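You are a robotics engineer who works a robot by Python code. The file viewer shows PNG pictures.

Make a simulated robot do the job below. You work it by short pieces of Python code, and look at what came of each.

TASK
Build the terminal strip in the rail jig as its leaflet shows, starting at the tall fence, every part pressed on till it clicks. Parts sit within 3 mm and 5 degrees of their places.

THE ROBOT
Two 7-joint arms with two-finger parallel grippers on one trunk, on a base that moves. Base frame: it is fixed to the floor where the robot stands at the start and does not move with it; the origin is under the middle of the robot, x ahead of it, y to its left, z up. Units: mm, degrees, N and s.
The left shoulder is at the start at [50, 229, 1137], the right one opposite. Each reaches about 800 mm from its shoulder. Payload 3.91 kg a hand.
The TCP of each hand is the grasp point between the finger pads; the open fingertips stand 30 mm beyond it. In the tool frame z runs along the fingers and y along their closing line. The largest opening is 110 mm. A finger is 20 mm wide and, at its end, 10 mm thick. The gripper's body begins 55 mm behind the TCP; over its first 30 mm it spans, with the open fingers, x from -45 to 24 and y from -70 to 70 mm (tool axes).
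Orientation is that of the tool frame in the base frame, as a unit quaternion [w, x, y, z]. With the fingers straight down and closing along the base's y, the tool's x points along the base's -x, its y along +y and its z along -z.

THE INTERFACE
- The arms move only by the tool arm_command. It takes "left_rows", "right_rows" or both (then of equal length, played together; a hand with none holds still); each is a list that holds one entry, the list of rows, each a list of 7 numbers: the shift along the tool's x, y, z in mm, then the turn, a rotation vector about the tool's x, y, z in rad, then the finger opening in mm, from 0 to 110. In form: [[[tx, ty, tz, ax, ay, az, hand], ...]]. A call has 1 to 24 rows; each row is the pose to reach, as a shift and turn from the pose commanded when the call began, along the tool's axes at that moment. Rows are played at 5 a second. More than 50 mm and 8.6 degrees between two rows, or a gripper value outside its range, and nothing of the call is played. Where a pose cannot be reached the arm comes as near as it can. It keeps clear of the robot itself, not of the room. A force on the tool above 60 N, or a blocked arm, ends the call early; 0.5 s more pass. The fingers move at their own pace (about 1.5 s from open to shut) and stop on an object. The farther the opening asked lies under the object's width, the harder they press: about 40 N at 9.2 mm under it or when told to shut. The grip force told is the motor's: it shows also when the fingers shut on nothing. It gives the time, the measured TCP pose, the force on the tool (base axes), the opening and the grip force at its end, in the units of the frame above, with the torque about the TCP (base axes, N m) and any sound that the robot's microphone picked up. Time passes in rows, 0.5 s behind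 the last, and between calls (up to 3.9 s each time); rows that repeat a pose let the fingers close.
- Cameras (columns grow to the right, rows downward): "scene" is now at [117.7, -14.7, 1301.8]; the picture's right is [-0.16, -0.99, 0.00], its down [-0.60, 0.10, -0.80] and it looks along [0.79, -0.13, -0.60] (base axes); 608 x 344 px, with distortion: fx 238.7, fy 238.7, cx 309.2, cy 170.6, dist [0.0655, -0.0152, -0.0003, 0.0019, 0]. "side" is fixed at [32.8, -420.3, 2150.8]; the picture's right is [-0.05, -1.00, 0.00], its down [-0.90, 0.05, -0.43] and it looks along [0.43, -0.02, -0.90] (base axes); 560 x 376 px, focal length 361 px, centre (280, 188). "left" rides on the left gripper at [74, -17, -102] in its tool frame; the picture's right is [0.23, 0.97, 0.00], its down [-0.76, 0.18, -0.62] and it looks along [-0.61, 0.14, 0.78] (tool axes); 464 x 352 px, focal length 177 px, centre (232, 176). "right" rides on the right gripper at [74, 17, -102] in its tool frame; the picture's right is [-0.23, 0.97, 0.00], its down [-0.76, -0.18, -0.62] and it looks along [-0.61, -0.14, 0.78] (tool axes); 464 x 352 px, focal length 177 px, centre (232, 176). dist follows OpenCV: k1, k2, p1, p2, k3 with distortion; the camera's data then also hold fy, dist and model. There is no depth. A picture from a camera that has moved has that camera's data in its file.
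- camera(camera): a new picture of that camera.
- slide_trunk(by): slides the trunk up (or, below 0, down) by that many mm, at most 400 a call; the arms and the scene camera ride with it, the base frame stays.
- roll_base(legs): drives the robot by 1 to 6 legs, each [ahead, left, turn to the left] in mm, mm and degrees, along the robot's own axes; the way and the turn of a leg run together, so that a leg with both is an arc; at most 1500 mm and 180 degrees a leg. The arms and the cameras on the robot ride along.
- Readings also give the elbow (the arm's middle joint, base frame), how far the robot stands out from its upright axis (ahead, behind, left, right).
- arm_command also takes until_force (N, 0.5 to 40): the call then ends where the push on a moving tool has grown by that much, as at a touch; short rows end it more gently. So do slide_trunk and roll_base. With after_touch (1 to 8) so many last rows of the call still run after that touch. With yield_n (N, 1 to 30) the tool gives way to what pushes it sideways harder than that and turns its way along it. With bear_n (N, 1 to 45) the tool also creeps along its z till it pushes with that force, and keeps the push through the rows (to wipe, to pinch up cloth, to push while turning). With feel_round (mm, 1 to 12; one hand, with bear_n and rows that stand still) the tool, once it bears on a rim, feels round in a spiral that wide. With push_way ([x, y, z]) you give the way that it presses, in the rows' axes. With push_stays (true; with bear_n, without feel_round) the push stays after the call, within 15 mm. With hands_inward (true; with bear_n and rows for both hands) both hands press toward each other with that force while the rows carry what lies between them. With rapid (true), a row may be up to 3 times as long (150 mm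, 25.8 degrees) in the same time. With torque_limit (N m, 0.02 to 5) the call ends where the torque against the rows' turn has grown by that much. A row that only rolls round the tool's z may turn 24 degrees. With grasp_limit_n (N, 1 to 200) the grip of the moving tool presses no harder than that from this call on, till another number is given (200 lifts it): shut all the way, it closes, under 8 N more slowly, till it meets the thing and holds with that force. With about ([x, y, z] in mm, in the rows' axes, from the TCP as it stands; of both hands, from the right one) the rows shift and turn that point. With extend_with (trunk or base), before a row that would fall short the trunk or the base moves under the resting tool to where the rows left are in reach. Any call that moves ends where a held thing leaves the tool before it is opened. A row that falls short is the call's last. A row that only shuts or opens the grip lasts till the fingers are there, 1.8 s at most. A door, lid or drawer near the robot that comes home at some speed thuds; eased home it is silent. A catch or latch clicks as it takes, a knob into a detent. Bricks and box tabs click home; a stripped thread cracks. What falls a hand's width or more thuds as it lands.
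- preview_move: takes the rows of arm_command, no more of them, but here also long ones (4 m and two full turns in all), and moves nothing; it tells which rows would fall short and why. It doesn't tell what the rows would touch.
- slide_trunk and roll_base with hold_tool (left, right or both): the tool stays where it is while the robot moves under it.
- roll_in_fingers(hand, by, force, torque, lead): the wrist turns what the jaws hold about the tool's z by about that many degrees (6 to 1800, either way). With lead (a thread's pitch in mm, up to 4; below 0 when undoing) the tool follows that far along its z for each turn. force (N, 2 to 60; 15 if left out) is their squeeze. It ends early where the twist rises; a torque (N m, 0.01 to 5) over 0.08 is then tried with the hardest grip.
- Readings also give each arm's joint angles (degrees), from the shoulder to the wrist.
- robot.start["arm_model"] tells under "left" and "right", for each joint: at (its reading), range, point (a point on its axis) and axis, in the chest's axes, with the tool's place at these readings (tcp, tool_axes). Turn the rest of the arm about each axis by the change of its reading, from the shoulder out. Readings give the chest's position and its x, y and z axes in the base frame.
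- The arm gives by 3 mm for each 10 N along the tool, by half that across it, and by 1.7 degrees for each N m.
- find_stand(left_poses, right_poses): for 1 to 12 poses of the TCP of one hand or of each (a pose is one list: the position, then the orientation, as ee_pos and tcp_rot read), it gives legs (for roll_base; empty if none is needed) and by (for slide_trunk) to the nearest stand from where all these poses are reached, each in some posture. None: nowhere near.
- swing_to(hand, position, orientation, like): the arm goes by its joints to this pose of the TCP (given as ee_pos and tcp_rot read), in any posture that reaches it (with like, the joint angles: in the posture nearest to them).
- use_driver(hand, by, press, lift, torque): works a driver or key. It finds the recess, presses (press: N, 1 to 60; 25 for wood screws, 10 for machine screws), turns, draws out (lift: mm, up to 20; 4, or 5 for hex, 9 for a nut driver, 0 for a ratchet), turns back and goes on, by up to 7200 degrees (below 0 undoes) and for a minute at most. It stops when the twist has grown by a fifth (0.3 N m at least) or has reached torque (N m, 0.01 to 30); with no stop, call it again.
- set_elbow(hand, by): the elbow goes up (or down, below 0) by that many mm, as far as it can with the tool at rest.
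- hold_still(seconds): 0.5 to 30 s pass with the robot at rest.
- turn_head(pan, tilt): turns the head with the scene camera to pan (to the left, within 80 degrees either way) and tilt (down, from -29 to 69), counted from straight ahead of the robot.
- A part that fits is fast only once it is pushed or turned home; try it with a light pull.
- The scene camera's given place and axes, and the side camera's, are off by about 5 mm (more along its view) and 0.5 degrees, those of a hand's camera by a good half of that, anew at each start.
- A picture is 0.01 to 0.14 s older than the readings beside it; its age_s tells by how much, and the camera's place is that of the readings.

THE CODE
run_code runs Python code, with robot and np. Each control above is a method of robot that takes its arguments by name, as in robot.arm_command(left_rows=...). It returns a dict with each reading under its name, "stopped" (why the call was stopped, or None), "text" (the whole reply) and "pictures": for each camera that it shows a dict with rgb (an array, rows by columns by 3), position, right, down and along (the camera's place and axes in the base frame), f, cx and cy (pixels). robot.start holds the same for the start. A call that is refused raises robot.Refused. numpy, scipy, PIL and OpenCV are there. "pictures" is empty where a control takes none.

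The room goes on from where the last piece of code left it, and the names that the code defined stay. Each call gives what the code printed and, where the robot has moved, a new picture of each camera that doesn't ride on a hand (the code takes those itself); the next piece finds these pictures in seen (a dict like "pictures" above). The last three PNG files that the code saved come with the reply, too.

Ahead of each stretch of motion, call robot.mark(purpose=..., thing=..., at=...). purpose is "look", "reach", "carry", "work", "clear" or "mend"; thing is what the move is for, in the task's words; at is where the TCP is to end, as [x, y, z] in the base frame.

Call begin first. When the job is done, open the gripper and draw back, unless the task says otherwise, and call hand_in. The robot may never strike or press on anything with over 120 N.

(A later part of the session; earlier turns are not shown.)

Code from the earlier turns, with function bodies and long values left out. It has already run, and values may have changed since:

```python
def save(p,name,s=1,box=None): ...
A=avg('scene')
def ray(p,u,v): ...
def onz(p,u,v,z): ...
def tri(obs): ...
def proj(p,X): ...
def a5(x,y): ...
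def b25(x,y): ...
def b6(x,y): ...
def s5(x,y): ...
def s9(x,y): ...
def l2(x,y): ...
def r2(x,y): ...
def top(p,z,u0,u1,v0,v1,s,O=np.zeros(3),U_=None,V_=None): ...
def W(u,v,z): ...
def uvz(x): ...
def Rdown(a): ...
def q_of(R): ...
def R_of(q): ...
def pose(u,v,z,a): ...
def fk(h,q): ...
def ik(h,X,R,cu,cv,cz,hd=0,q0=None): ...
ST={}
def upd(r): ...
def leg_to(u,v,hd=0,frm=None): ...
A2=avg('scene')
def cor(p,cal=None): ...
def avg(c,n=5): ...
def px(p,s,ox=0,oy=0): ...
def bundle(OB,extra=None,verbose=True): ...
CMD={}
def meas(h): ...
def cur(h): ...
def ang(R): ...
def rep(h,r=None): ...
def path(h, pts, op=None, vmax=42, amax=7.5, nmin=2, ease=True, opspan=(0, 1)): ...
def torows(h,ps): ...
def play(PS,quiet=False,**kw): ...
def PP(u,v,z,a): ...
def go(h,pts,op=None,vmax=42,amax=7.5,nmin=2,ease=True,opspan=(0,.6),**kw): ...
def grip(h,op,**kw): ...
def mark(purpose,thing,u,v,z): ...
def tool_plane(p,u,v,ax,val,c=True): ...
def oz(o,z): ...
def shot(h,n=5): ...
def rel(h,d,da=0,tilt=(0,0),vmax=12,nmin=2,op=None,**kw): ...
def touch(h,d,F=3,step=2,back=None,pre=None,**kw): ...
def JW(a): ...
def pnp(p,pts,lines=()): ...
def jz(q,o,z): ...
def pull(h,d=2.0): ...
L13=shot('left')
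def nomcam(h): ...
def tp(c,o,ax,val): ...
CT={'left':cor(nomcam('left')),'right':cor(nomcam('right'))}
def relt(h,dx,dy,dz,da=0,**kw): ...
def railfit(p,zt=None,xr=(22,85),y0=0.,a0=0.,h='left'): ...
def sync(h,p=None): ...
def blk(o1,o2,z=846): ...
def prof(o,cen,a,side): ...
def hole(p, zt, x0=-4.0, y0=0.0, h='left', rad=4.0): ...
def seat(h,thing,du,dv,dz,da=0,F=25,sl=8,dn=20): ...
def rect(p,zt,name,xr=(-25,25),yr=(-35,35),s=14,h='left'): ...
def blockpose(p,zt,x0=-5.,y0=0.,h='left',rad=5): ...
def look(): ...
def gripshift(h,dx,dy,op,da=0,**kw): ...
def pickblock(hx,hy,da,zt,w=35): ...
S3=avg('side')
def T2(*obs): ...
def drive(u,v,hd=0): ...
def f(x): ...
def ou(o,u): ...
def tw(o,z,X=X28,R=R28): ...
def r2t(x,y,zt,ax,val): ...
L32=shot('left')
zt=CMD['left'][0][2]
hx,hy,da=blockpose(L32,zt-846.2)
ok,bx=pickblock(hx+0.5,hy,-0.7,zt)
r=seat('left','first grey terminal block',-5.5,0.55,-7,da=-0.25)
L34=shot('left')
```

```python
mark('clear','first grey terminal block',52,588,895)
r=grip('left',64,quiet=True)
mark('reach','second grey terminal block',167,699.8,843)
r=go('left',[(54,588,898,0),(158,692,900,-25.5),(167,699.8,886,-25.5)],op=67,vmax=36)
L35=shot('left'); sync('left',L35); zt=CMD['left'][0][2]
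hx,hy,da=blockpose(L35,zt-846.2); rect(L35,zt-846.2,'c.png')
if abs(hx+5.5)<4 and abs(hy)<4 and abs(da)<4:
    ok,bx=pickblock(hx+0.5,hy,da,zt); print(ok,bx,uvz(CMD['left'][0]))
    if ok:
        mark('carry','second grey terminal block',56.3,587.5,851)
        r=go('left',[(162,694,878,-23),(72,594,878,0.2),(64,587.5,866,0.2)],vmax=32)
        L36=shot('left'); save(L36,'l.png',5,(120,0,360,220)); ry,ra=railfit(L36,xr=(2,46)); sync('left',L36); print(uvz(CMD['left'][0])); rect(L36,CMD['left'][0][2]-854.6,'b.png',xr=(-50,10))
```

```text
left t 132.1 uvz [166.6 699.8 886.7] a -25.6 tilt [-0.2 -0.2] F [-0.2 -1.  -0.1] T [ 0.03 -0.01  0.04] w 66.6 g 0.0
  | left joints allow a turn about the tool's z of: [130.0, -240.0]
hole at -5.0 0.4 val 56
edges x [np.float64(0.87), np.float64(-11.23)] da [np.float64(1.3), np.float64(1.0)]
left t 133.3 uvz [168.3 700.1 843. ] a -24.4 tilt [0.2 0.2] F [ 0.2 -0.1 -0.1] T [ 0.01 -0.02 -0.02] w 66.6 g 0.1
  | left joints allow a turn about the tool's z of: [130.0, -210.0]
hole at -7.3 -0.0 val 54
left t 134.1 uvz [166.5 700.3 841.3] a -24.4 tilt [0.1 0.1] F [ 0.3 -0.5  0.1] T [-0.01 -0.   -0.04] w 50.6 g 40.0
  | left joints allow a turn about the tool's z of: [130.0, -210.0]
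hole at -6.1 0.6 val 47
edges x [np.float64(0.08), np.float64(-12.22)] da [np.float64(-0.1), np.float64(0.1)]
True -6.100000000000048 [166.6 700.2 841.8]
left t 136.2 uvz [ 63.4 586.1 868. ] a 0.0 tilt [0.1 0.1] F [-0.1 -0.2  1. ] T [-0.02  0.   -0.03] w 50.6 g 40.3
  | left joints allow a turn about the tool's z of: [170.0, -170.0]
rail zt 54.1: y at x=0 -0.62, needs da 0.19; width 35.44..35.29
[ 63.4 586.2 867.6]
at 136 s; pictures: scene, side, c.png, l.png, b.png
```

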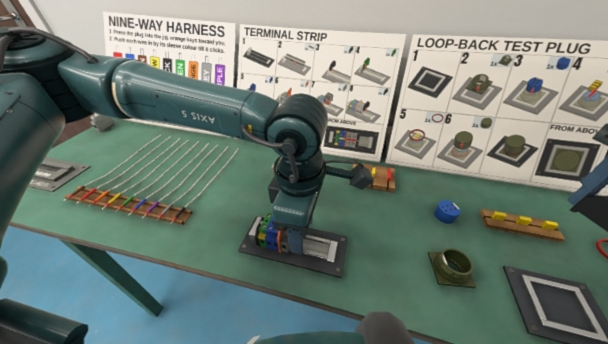

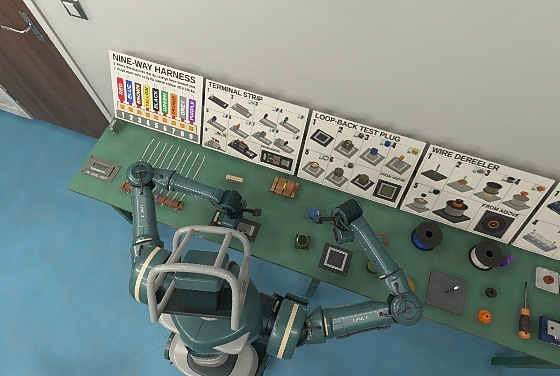

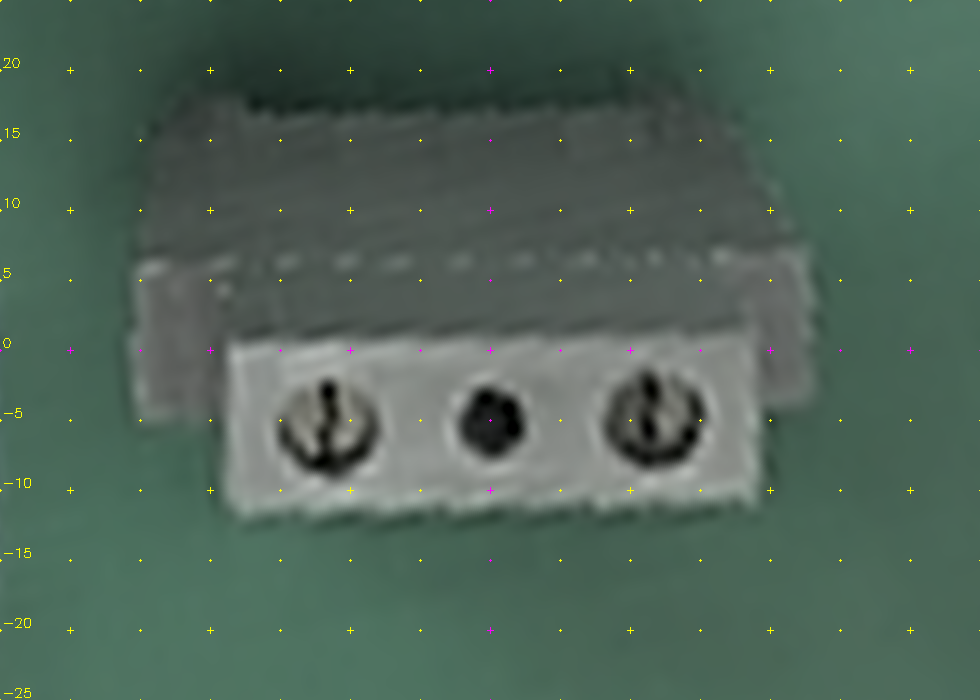

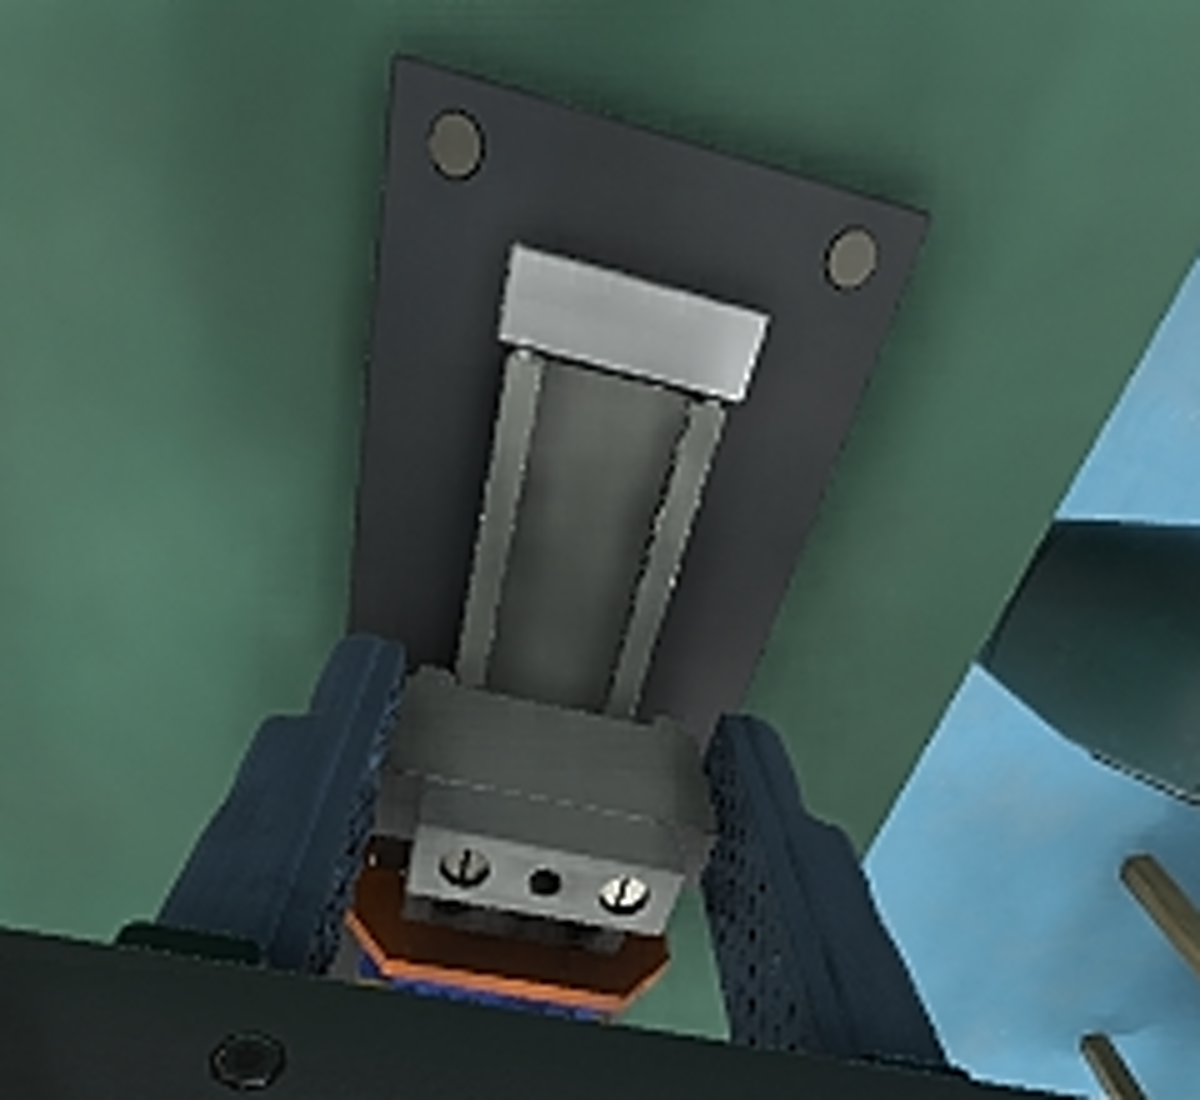

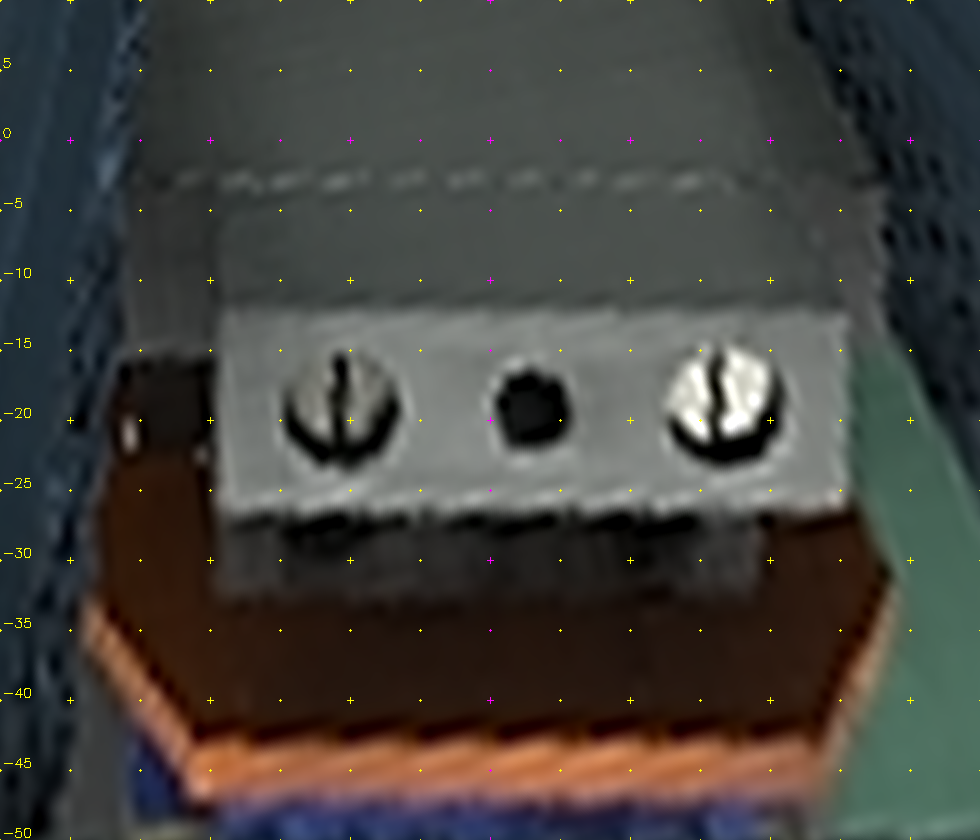

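```python
r=seat('left','second grey terminal block',-5.5,0.8,-7.5,da=0.15)
snap='snap' in r['text']
L37=shot('left'); railfit(L37,xr=(8,50)); rect(L37,-4.2,'b.png',xr=(-40,10))
A12=avg('scene'); save(A2,'a.png',16,(70,95,135,145)); save(S3,'c.png',20,(95,105,135,145))
print(T2((A2,97,115),(S3,112.5,124.5),(A,203,137)))
```

```text
left t 138.1 uvz [ 54.9 589.4 859.2] a 0.6 tilt [0.1 0.1] F [ 1.1 -0.2  1.2] T [ 0.04 -0.04 -0.07] w 50.6 g 40.2
  STOPPED: stopped in row 6 (left hand): the force on the tool changed by as much as was asked; the commanded pose now lies on the row's line, as far along as the tool got
  | left joints allow a turn about the tool's z of: [160.0, -170.0]
  | stopped in row 6 (left hand): the force on the tool changed by as much as was asked; the commanded pose now lies on the row's line, as far along as the tool got
  cmd [ 54.9 587.  860. ] 0.35
left t 141.3 uvz [ 56.  589.1 850.7] a 0.5 tilt [-0.1 -0.1] F [ 1.5 -2.2  1.2] T [-0.12  0.03  0.  ] w 50.6 g 40.5
  STOPPED: stopped in row 13 (left hand): the force on the tool changed by as much as was asked; the commanded pose now lies on the row's line, as far along as the tool got
  | left joints allow a turn about the tool's z of: [170.0, -170.0]
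  | heard: snap
  | stopped in row 13 (left hand): the force on the tool changed by as much as was asked; the commanded pose now lies on the row's line, as far along as the tool got
  cmd [ 55.  587.  850.7] 0.35
rail zt 37.5: y at x=0 -0.07, needs da -0.17; width 35.40..35.12
(array([-628.9,  822.7,  841.1]), [7.2, 12.2, 6.4])
at 141 s; pictures: scene, side, b.png, a.png, c.png
```

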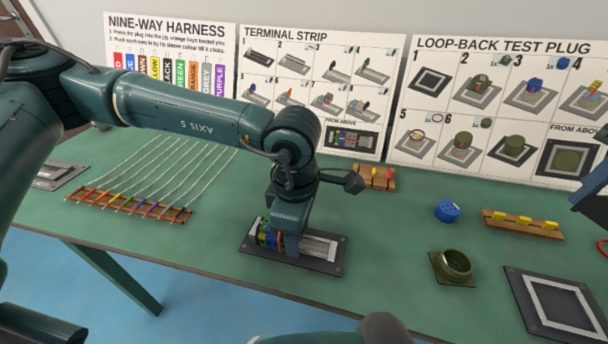

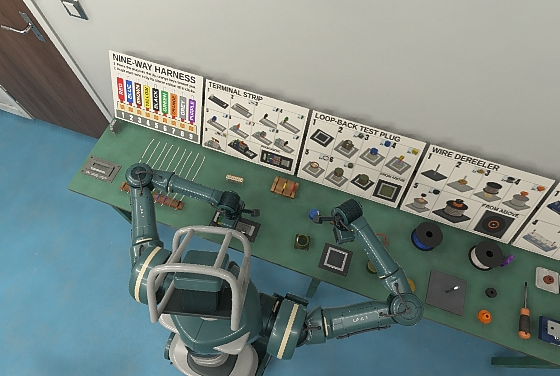

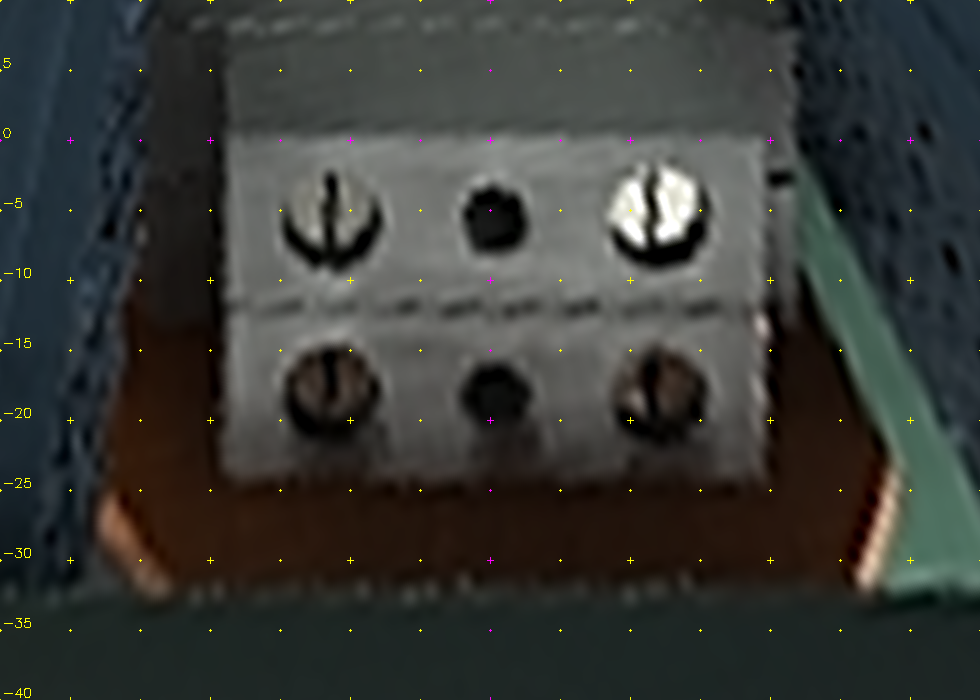

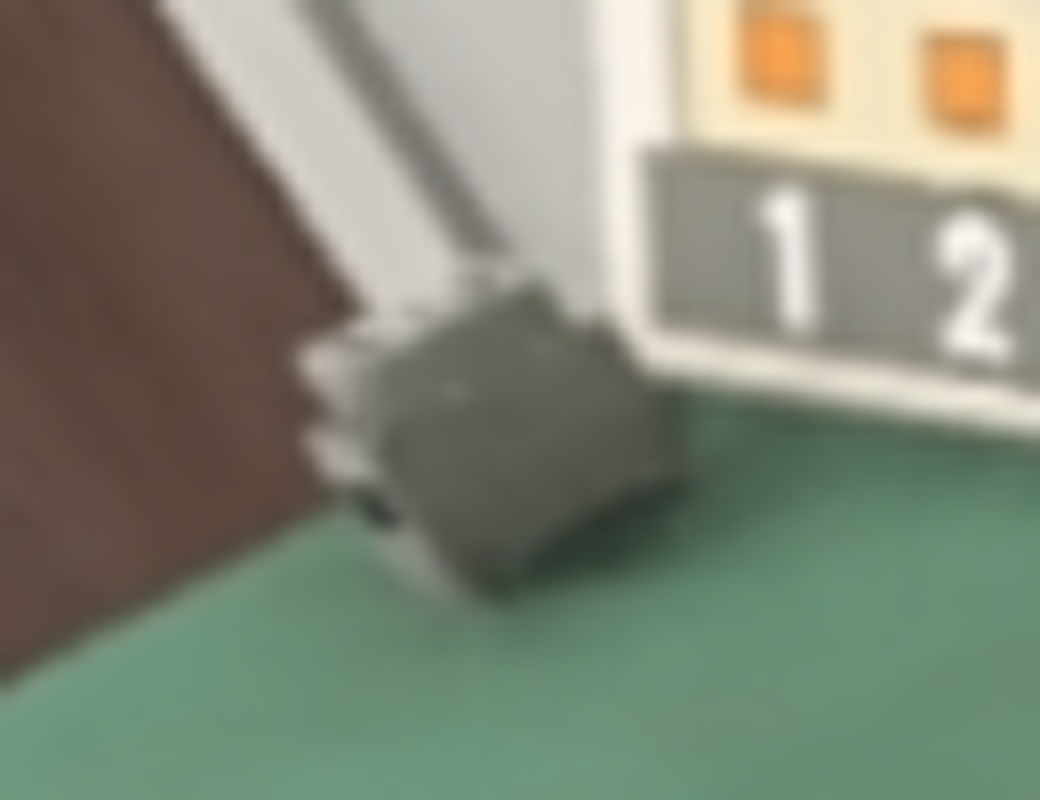

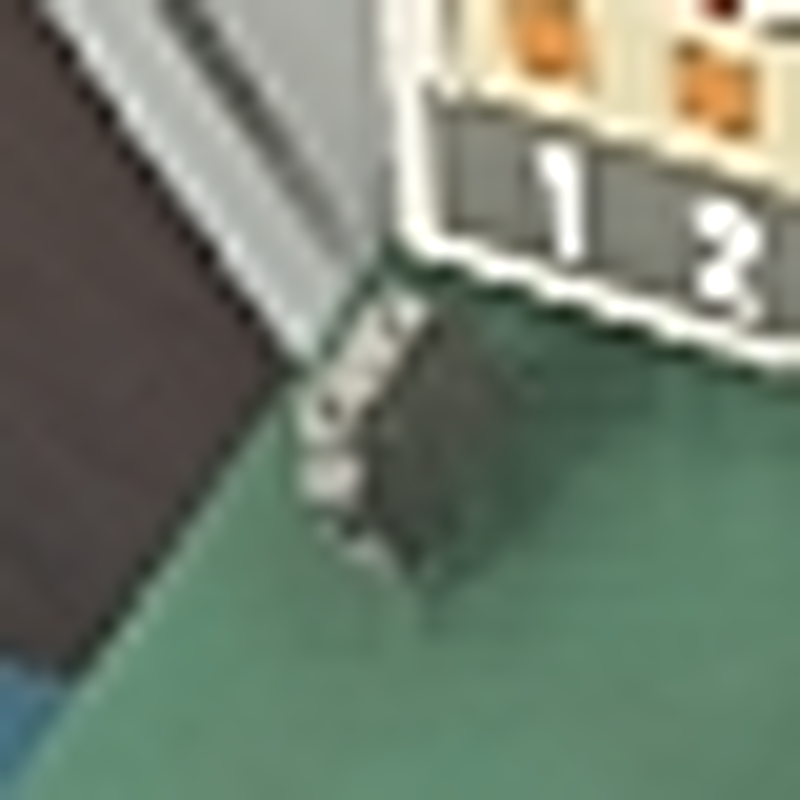

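```python
b16=px(A2,16,70,95); print(oz(b16(425,325),846),oz(b16(365,380),846),oz(b16(540,290),846),oz(px(S3,20,95,105)(360,365),846))
i3=px(L32,3); print('ladder',oz(i3(1045,535),0),oz(i3(1015,635),0),oz(i3(1160,610),0),'debris',oz(px(L13,3)(1190,640),0))
print(ik('left',W(-630,818,843),Rdown(0),-290,245,1050))
mark('clear','second grey terminal block',0,680,950)
r=grip('left',64,quiet=True)
r=go('left',[(58,588,915,0),(0,680,950,0)],op=67,vmax=36)
L38=shot('left'); save(L38,'l.png',3,(0,0,464,240)); A12=avg('scene'); save(A12,'a.png',9,(225,190,355,290))
```

```text
[-619.9  823.7  846. ] [-612.3  805.1  846. ] [-612.5  839.8  846. ] [-640.6  821.4  846. ]
ladder [-409.6 -341.2    0. ] [-744.  -507.7    0. ] [-545.2 -821.1    0. ] debris [-1352.5  -521.9     0. ]
(array([ 82.,  44., -79.,  65., -97.,  93., -69.]), np.float64(0.0), array([-719. ,  531. , 1021.7]))
left t 143.7 uvz [  1.4 681.3 948.7] a 0.0 tilt [ 0.  -0.2] F [ 0.8  0.6 -0.9] T [ 0.   -0.01  0.02] w 66.7 g 0.0
  | left joints allow a turn about the tool's z of: [140.0, -200.0]
at 144 s; pictures: scene, side, l.png, a.png
```

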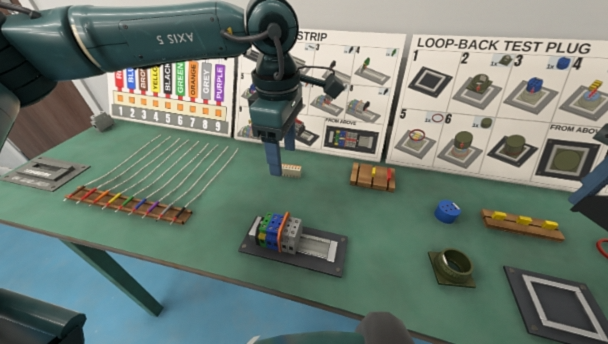

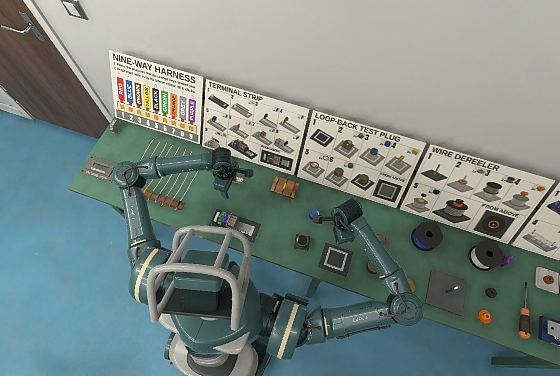

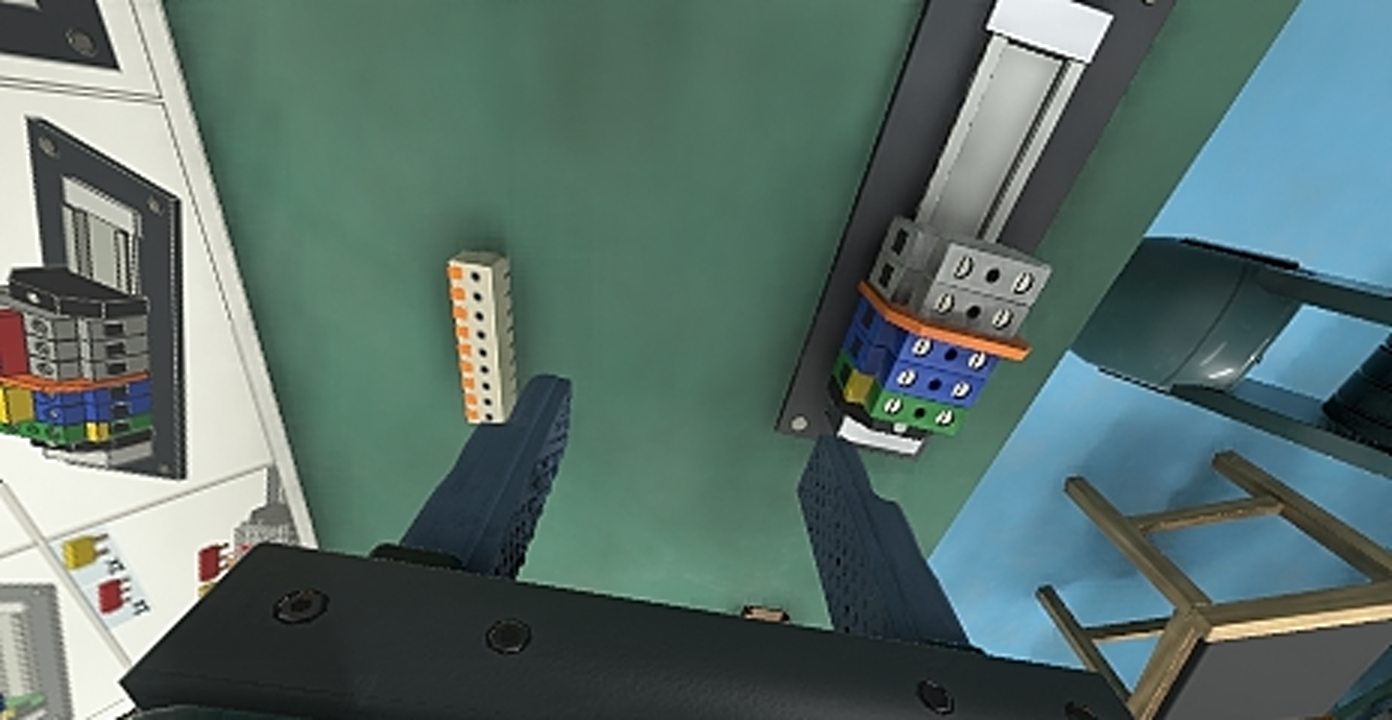

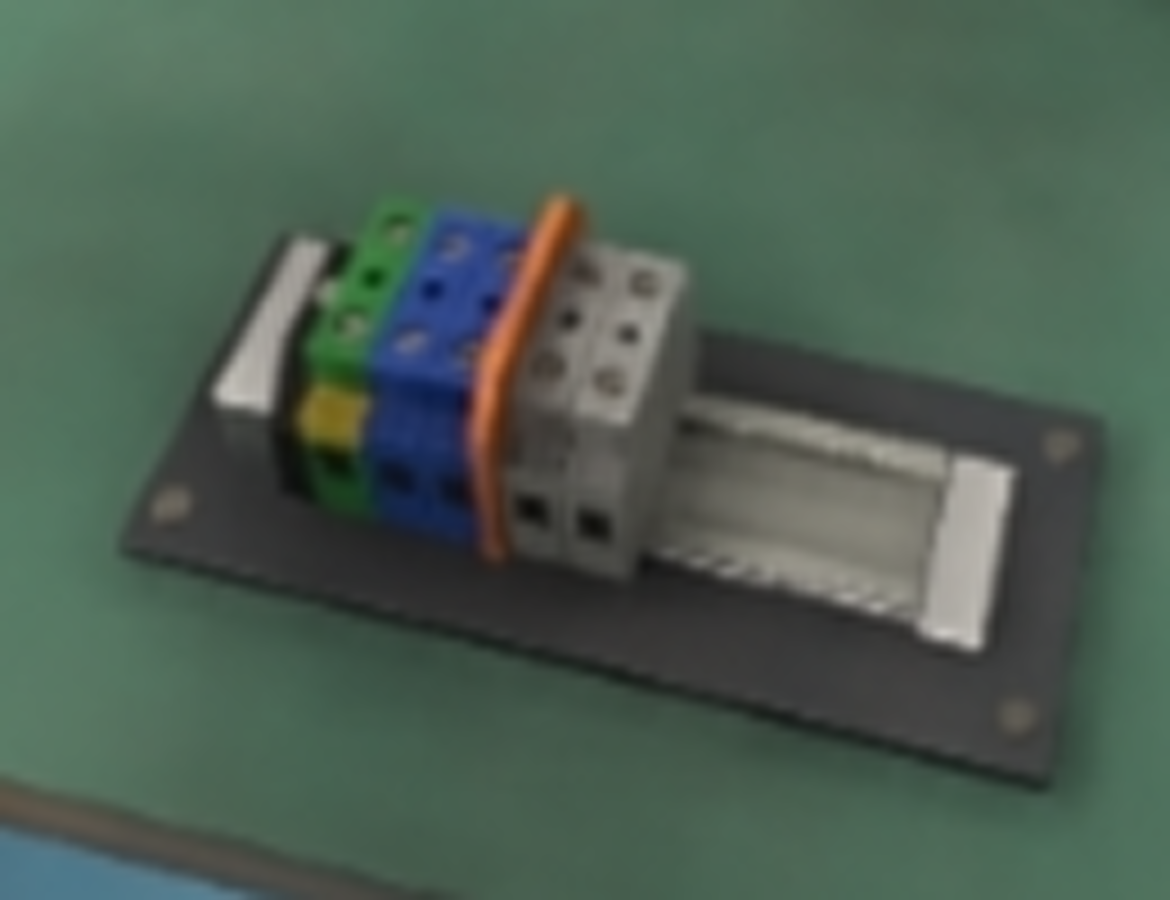

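```python
k3=px(L38,3); a_,b_=oz(k3(1072,480),0),oz(k3(1222,455),0); print(a_,b_,oz(k3(1200,612),450))
if max(a_[1],b_[1])<-200:
    mark('reach','third grey terminal block',-622,822,843)
    r=drive(-290,245)
    A13=avg('scene'); save(A13,'a.png',2.5)
```

```text
[-403.9 -328.1    0. ] [-266.5 -617.9    0. ] [-381.  -270.4  450. ]
base [-284.   244.9    0. ] 0.0
left t 147.9 uvz [-440.4  685.9  948.2] a -0.2 tilt [0. 0.] F [ 0.8 -0.3  0.4] T [ 0.   -0.01  0.01] w 66.7 g 0.0
right t 147.9 uvz [-11.8 636.2 986.7] a -149.7 tilt [-0.   0.3] F [-0.1 -0.5 -0.7] T [-0.01 -0.02  0.02] w 46.9 g 39.8
at 148 s; pictures: scene, side, a.png
```

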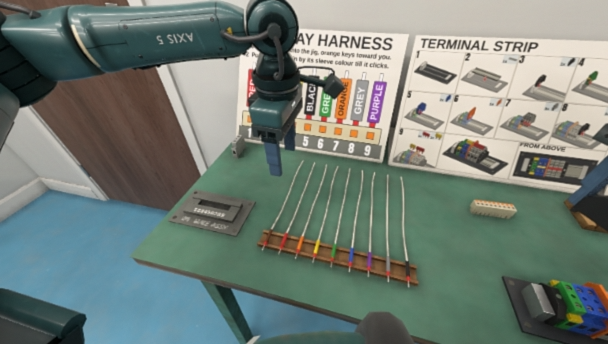

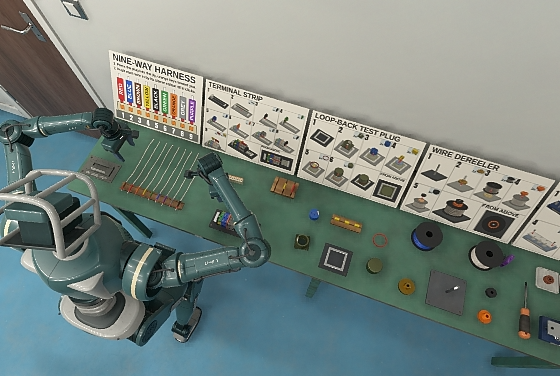

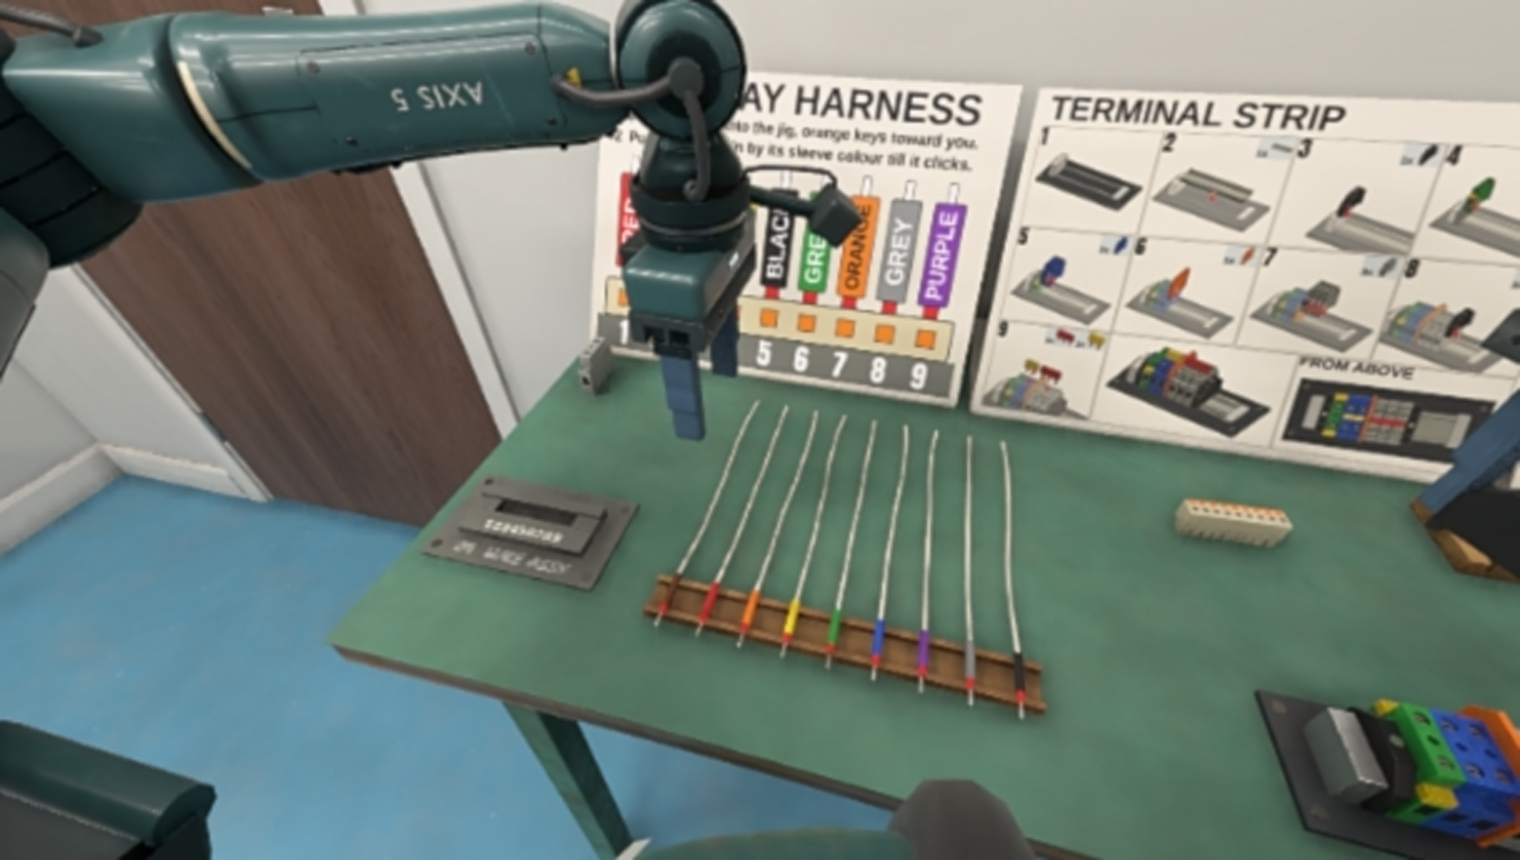

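```python
m25=px(A13,2.5); g=oz(m25(592,347),846); print(g,oz(m25(585,355),846),oz(m25(600,338),846),oz(m25(594,394),800),oz(m25(612,374),800),T2(m25(592,347),b16(425,325)))
r=go('left',[(-605,812,912,0),(-620,821,889,0)],vmax=38)
L39=shot('left'); save(L39,'l.png',3,(0,0,464,240)); sync('left',L39); zt=CMD['left'][0][2]
hx,hy,da=blockpose(L39,zt-846.2); rect(L39,zt-846.2,'b.png')
```

```text
[-623.2  825.   846. ] [-623.2  809.7  846. ] [-623.  843.  846.] [-619.8  803.6  800. ] [-617.4  841.9  800. ] (array([-624.6,  826.8,  844.2]), [0.4, 0.4])
left t 149.9 uvz [-621.   820.9  888.8] a -0.2 tilt [ 0.  -0.2] F [-1.2  1.1  0.7] T [ 0.03 -0.01  0.  ] w 66.7 g 0.1
  | left joints allow a turn about the tool's z of: [100.0, -240.0]
hole at -3.4 -2.8 val 48
edges x [np.float64(2.59), np.float64(-9.39)] da [np.float64(1.9), np.float64(2.5)]
at 150 s; pictures: scene, side, l.png, b.png
```

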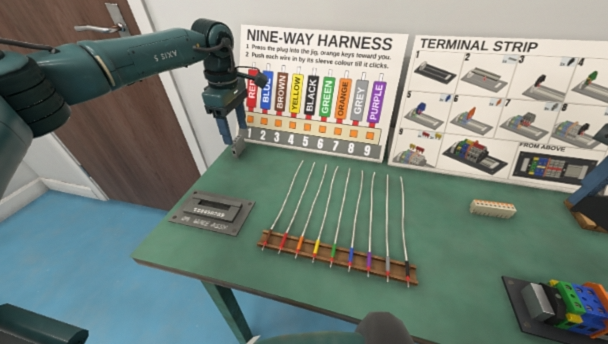

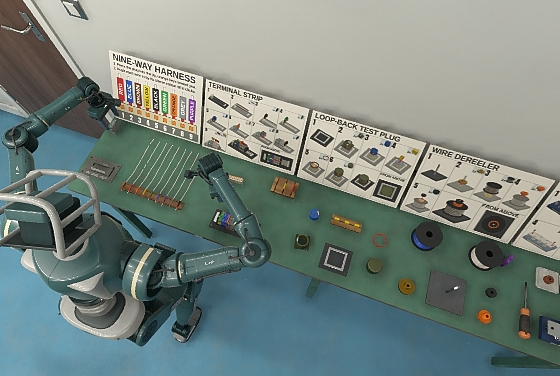

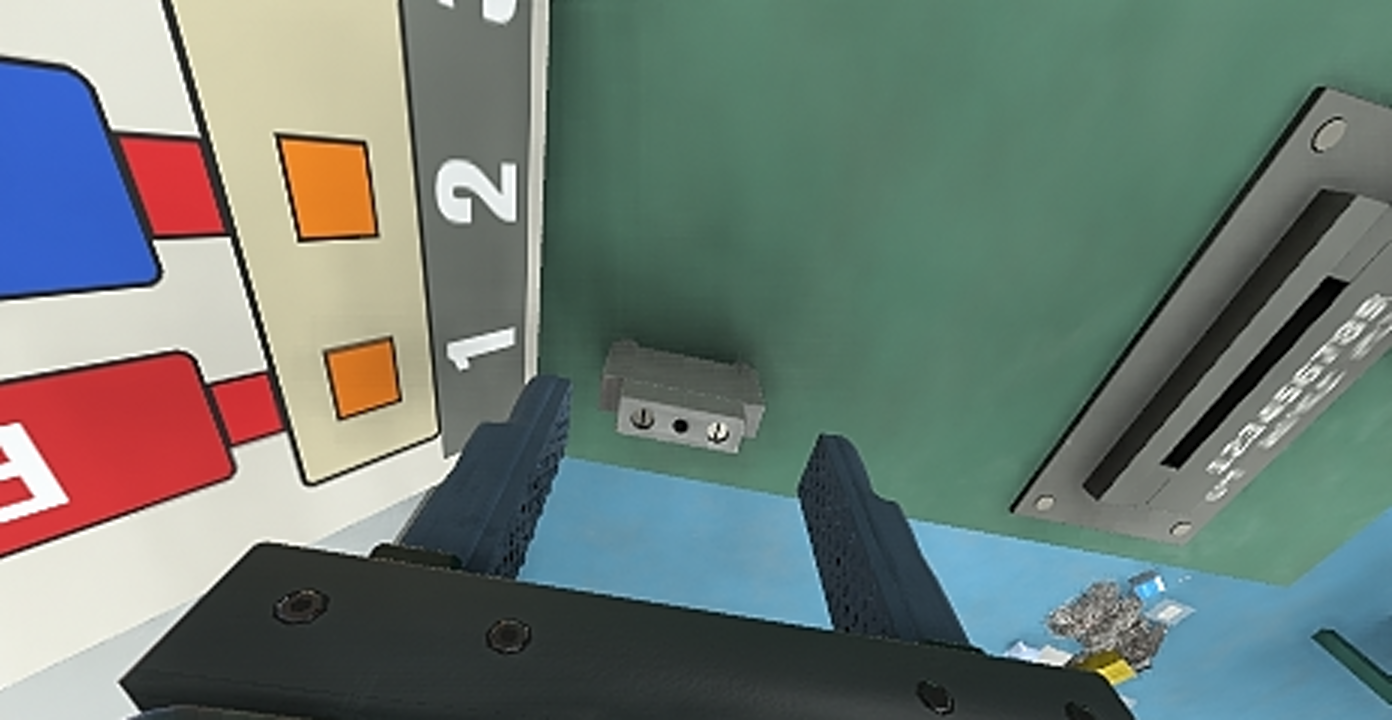

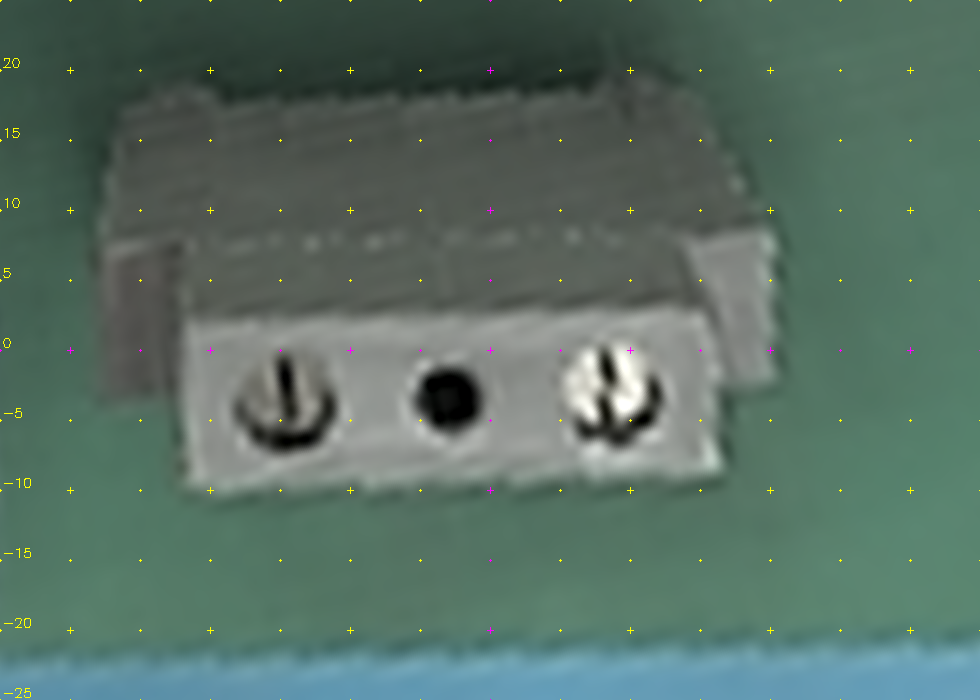

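```python
print('leaflet foot',tp(CT['left'],px(L39,3)(540,370),2,zt-799.7).round(1))
ok,bx=pickblock(hx+0.3,hy,1.9,zt); print(ok,bx,uvz(CMD['left'][0]))
if ok:
    mark('carry','third grey terminal block',68.5,587.5,851)
    r=go('left',[(-615,815,890,2),(-370,650,945,0)],vmax=40)
    r=drive(160,245)
    if not r['stopped']:
        r=go('left',[(80,591,900,0.2),(76,587.5,866,0.2)],vmax=32)
        L40=shot('left'); save(L40,'l.png',5,(120,0,360,220)); ry,ra=railfit(L40,xr=(0,34)); sync('left',L40); print(uvz(CMD['left'][0])); rect(L40,CMD['left'][0][2]-854.6,'c.png',xr=(-50,10))
```

```text
leaflet foot [-17.  -54.9  89. ]
left t 151.1 uvz [-618.4  824.8  842.7] a 1.7 tilt [ 0.  -0.2] F [-0.1 -0.6  0.1] T [0.06 0.01 0.  ] w 66.7 g 0.0
  | left joints allow a turn about the tool's z of: [100.0, -240.0]
hole at -6.9 0.8 val 46
left t 152.0 uvz [-618.7  824.8  844.7] a 1.7 tilt [-0.1 -0.1] F [-0.3 -0.   0.4] T [0.04 0.01 0.04] w 50.8 g 40.2
  | left joints allow a turn about the tool's z of: [100.0, -240.0]
hole at -4.7 0.4 val 43
edges x [np.float64(1.15), np.float64(-12.4)] da [np.float64(-0.6), np.float64(2.4)]
True -4.700000000000053 [-618.8  824.3  844.1]
left t 154.4 uvz [-369.7  650.7  942.9] a -0.1 tilt [0.1 0.1] F [-0.8  0.3 -0.4] T [ 0.    0.   -0.01] w 50.7 g 40.2
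  | left joints allow a turn about the tool's z of: [160.0, -190.0]
base [156.9 246.3   0. ] 0.0
left t 158.9 uvz [ 72.2 647.9 943.1] a -0.1 tilt [0.2 0. ] F [-0.2 -1.4 -0.9] T [-0.02 -0.02 -0.02] w 50.7 g 39.9
right t 158.9 uvz [429.8 634.2 986.3] a -149.8 tilt [-0.   0.3] F [-0.2 -0.4  0.1] T [-0.01 -0.02  0.02] w 46.9 g 39.9
left t 160.2 uvz [ 75.7 587.8 867.2] a -0.1 tilt [0.2 0. ] F [-0.1  0.5 -1.3] T [-0.01 -0.    0.04] w 50.7 g 40.3
  | left joints allow a turn about the tool's z of: [170.0, -170.0]
rail zt 53.6: y at x=0 0.04, needs da 0.16; width 35.50..35.49
[ 76.2 587.7 867. ]
at 160 s; pictures: scene, side, b.png, l.png, c.png
```

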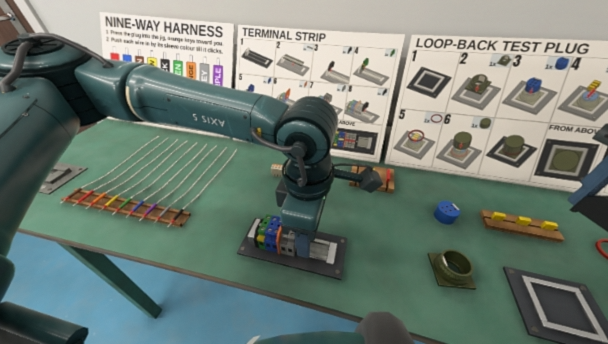

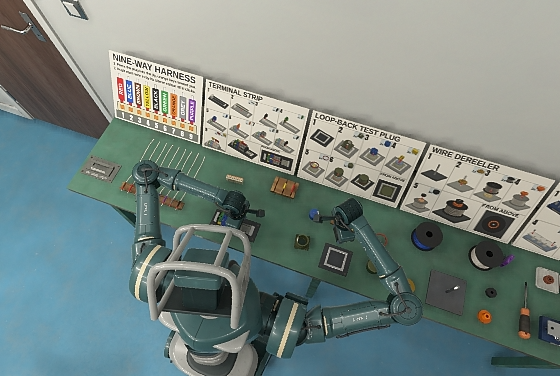

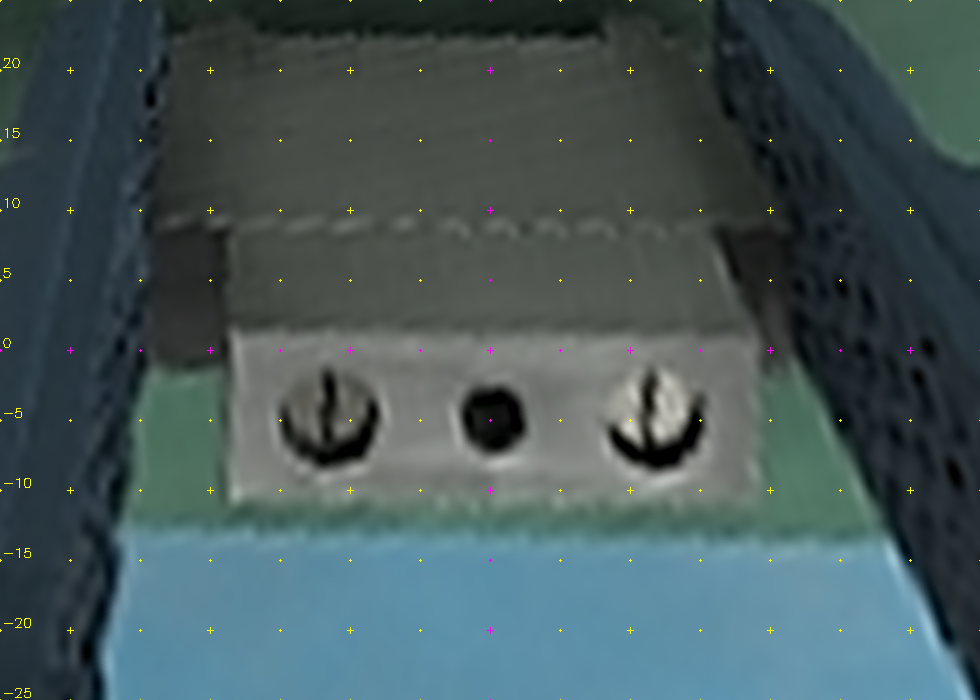

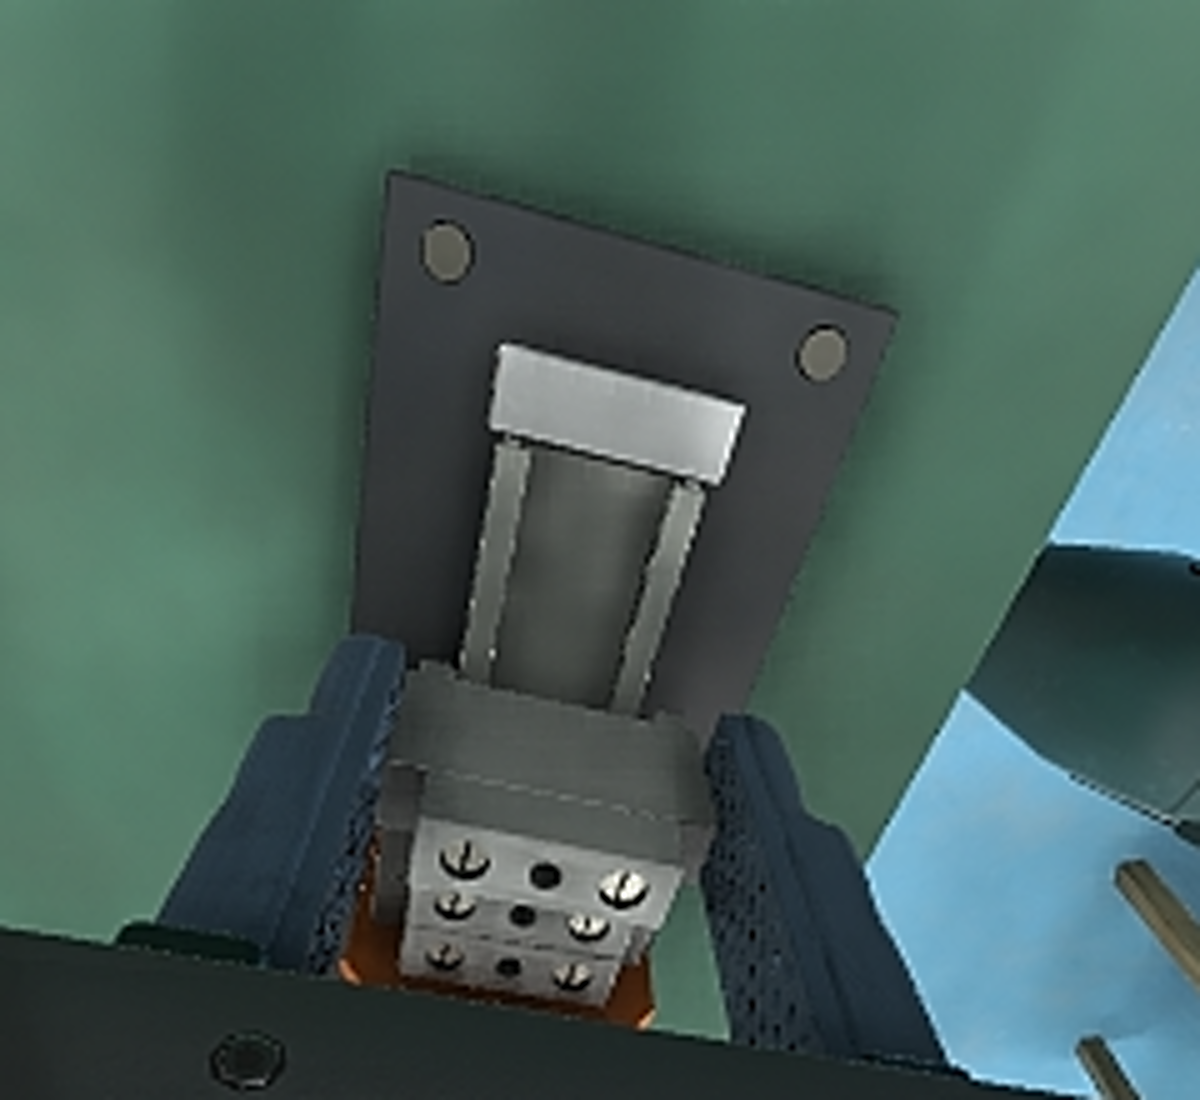

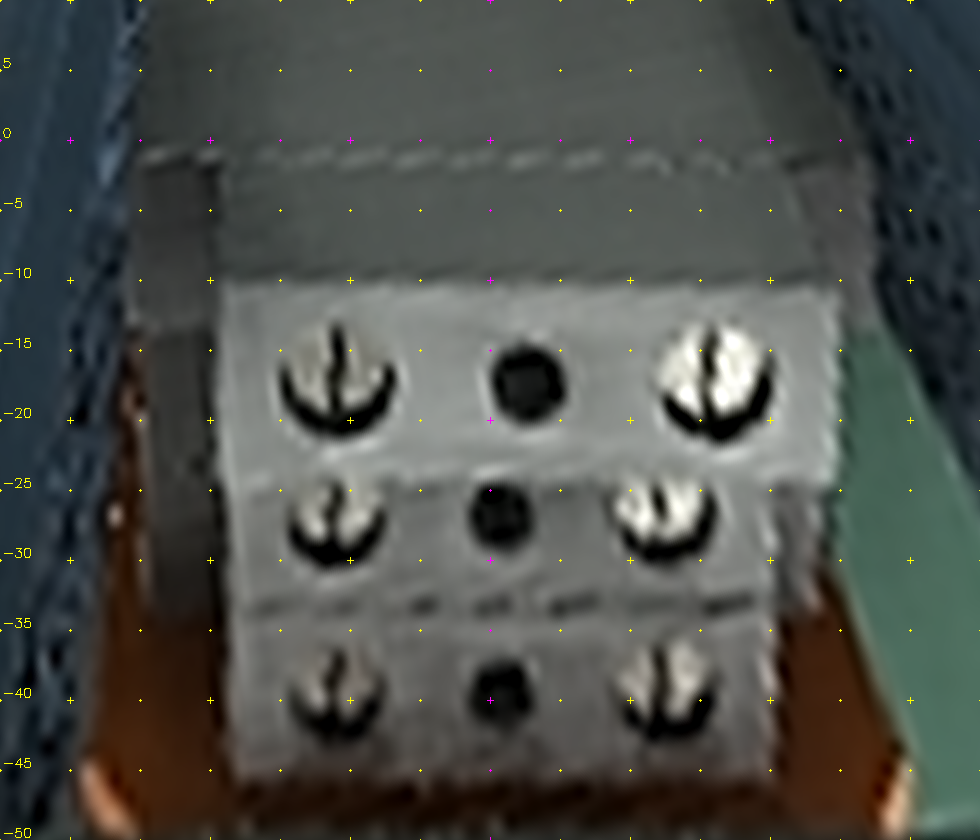

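```python
r=seat('left','third grey terminal block',-6.3,0,-6,da=0.15)
snap='snap' in r['text']
L41=shot('left'); railfit(L41,xr=(4,42)); rect(L41,-3.7,'b.png',xr=(-40,10)); save(L41,'l.png',5,(120,0,360,220))
print(ST['left_joint angles'],uvz(ST['left_elbow']),ST['right_joint angles'],uvz(ST['right_elbow']))
```

```text
left t 161.8 uvz [ 69.3 589.7 859.6] a 0.5 tilt [ 0.1 -0.1] F [ 1.4 -0.2 -1.2] T [0.01 0.02 0.03] w 50.7 g 39.5
  STOPPED: stopped in row 5 (left hand): the force on the tool changed by as much as was asked; the commanded pose now lies on the row's line, as far along as the tool got
  | left joints allow a turn about the tool's z of: [170.0, -170.0]
  | stopped in row 5 (left hand): the force on the tool changed by as much as was asked; the commanded pose now lies on the row's line, as far along as the tool got
  cmd [ 69.3 587.7 861. ] 0.35
left t 165.0 uvz [ 66.9 587.8 851.8] a 0.6 tilt [ 0.  -0.2] F [-0.4 -1.7  3.5] T [-0.02  0.04  0.04] w 50.7 g 40.0
  STOPPED: stopped in row 13 (left hand): the force on the tool changed by as much as was asked; the commanded pose now lies on the row's line, as far along as the tool got
  | left joints allow a turn about the tool's z of: [170.0, -170.0]
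  | heard: snap
  | stopped in row 13 (left hand): the force on the tool changed by as much as was asked; the commanded pose now lies on the row's line, as far along as the tool got
  cmd [ 69.4 587.7 851.8] 0.35
rail zt 38.1: y at x=0 -0.03, needs da -0.12; width 35.37..34.89
[95.0, 34.2, -97.5, 123.5, -89.0, 83.9, -0.4] [-230.6  563.4 1074.9] [110.4, 63.2, -90.3, 114.6, -74.0, 102.1, -67.3] [ 652.1  441.8 1107.1]
at 165 s; pictures: scene, side, b.png, l.png
```

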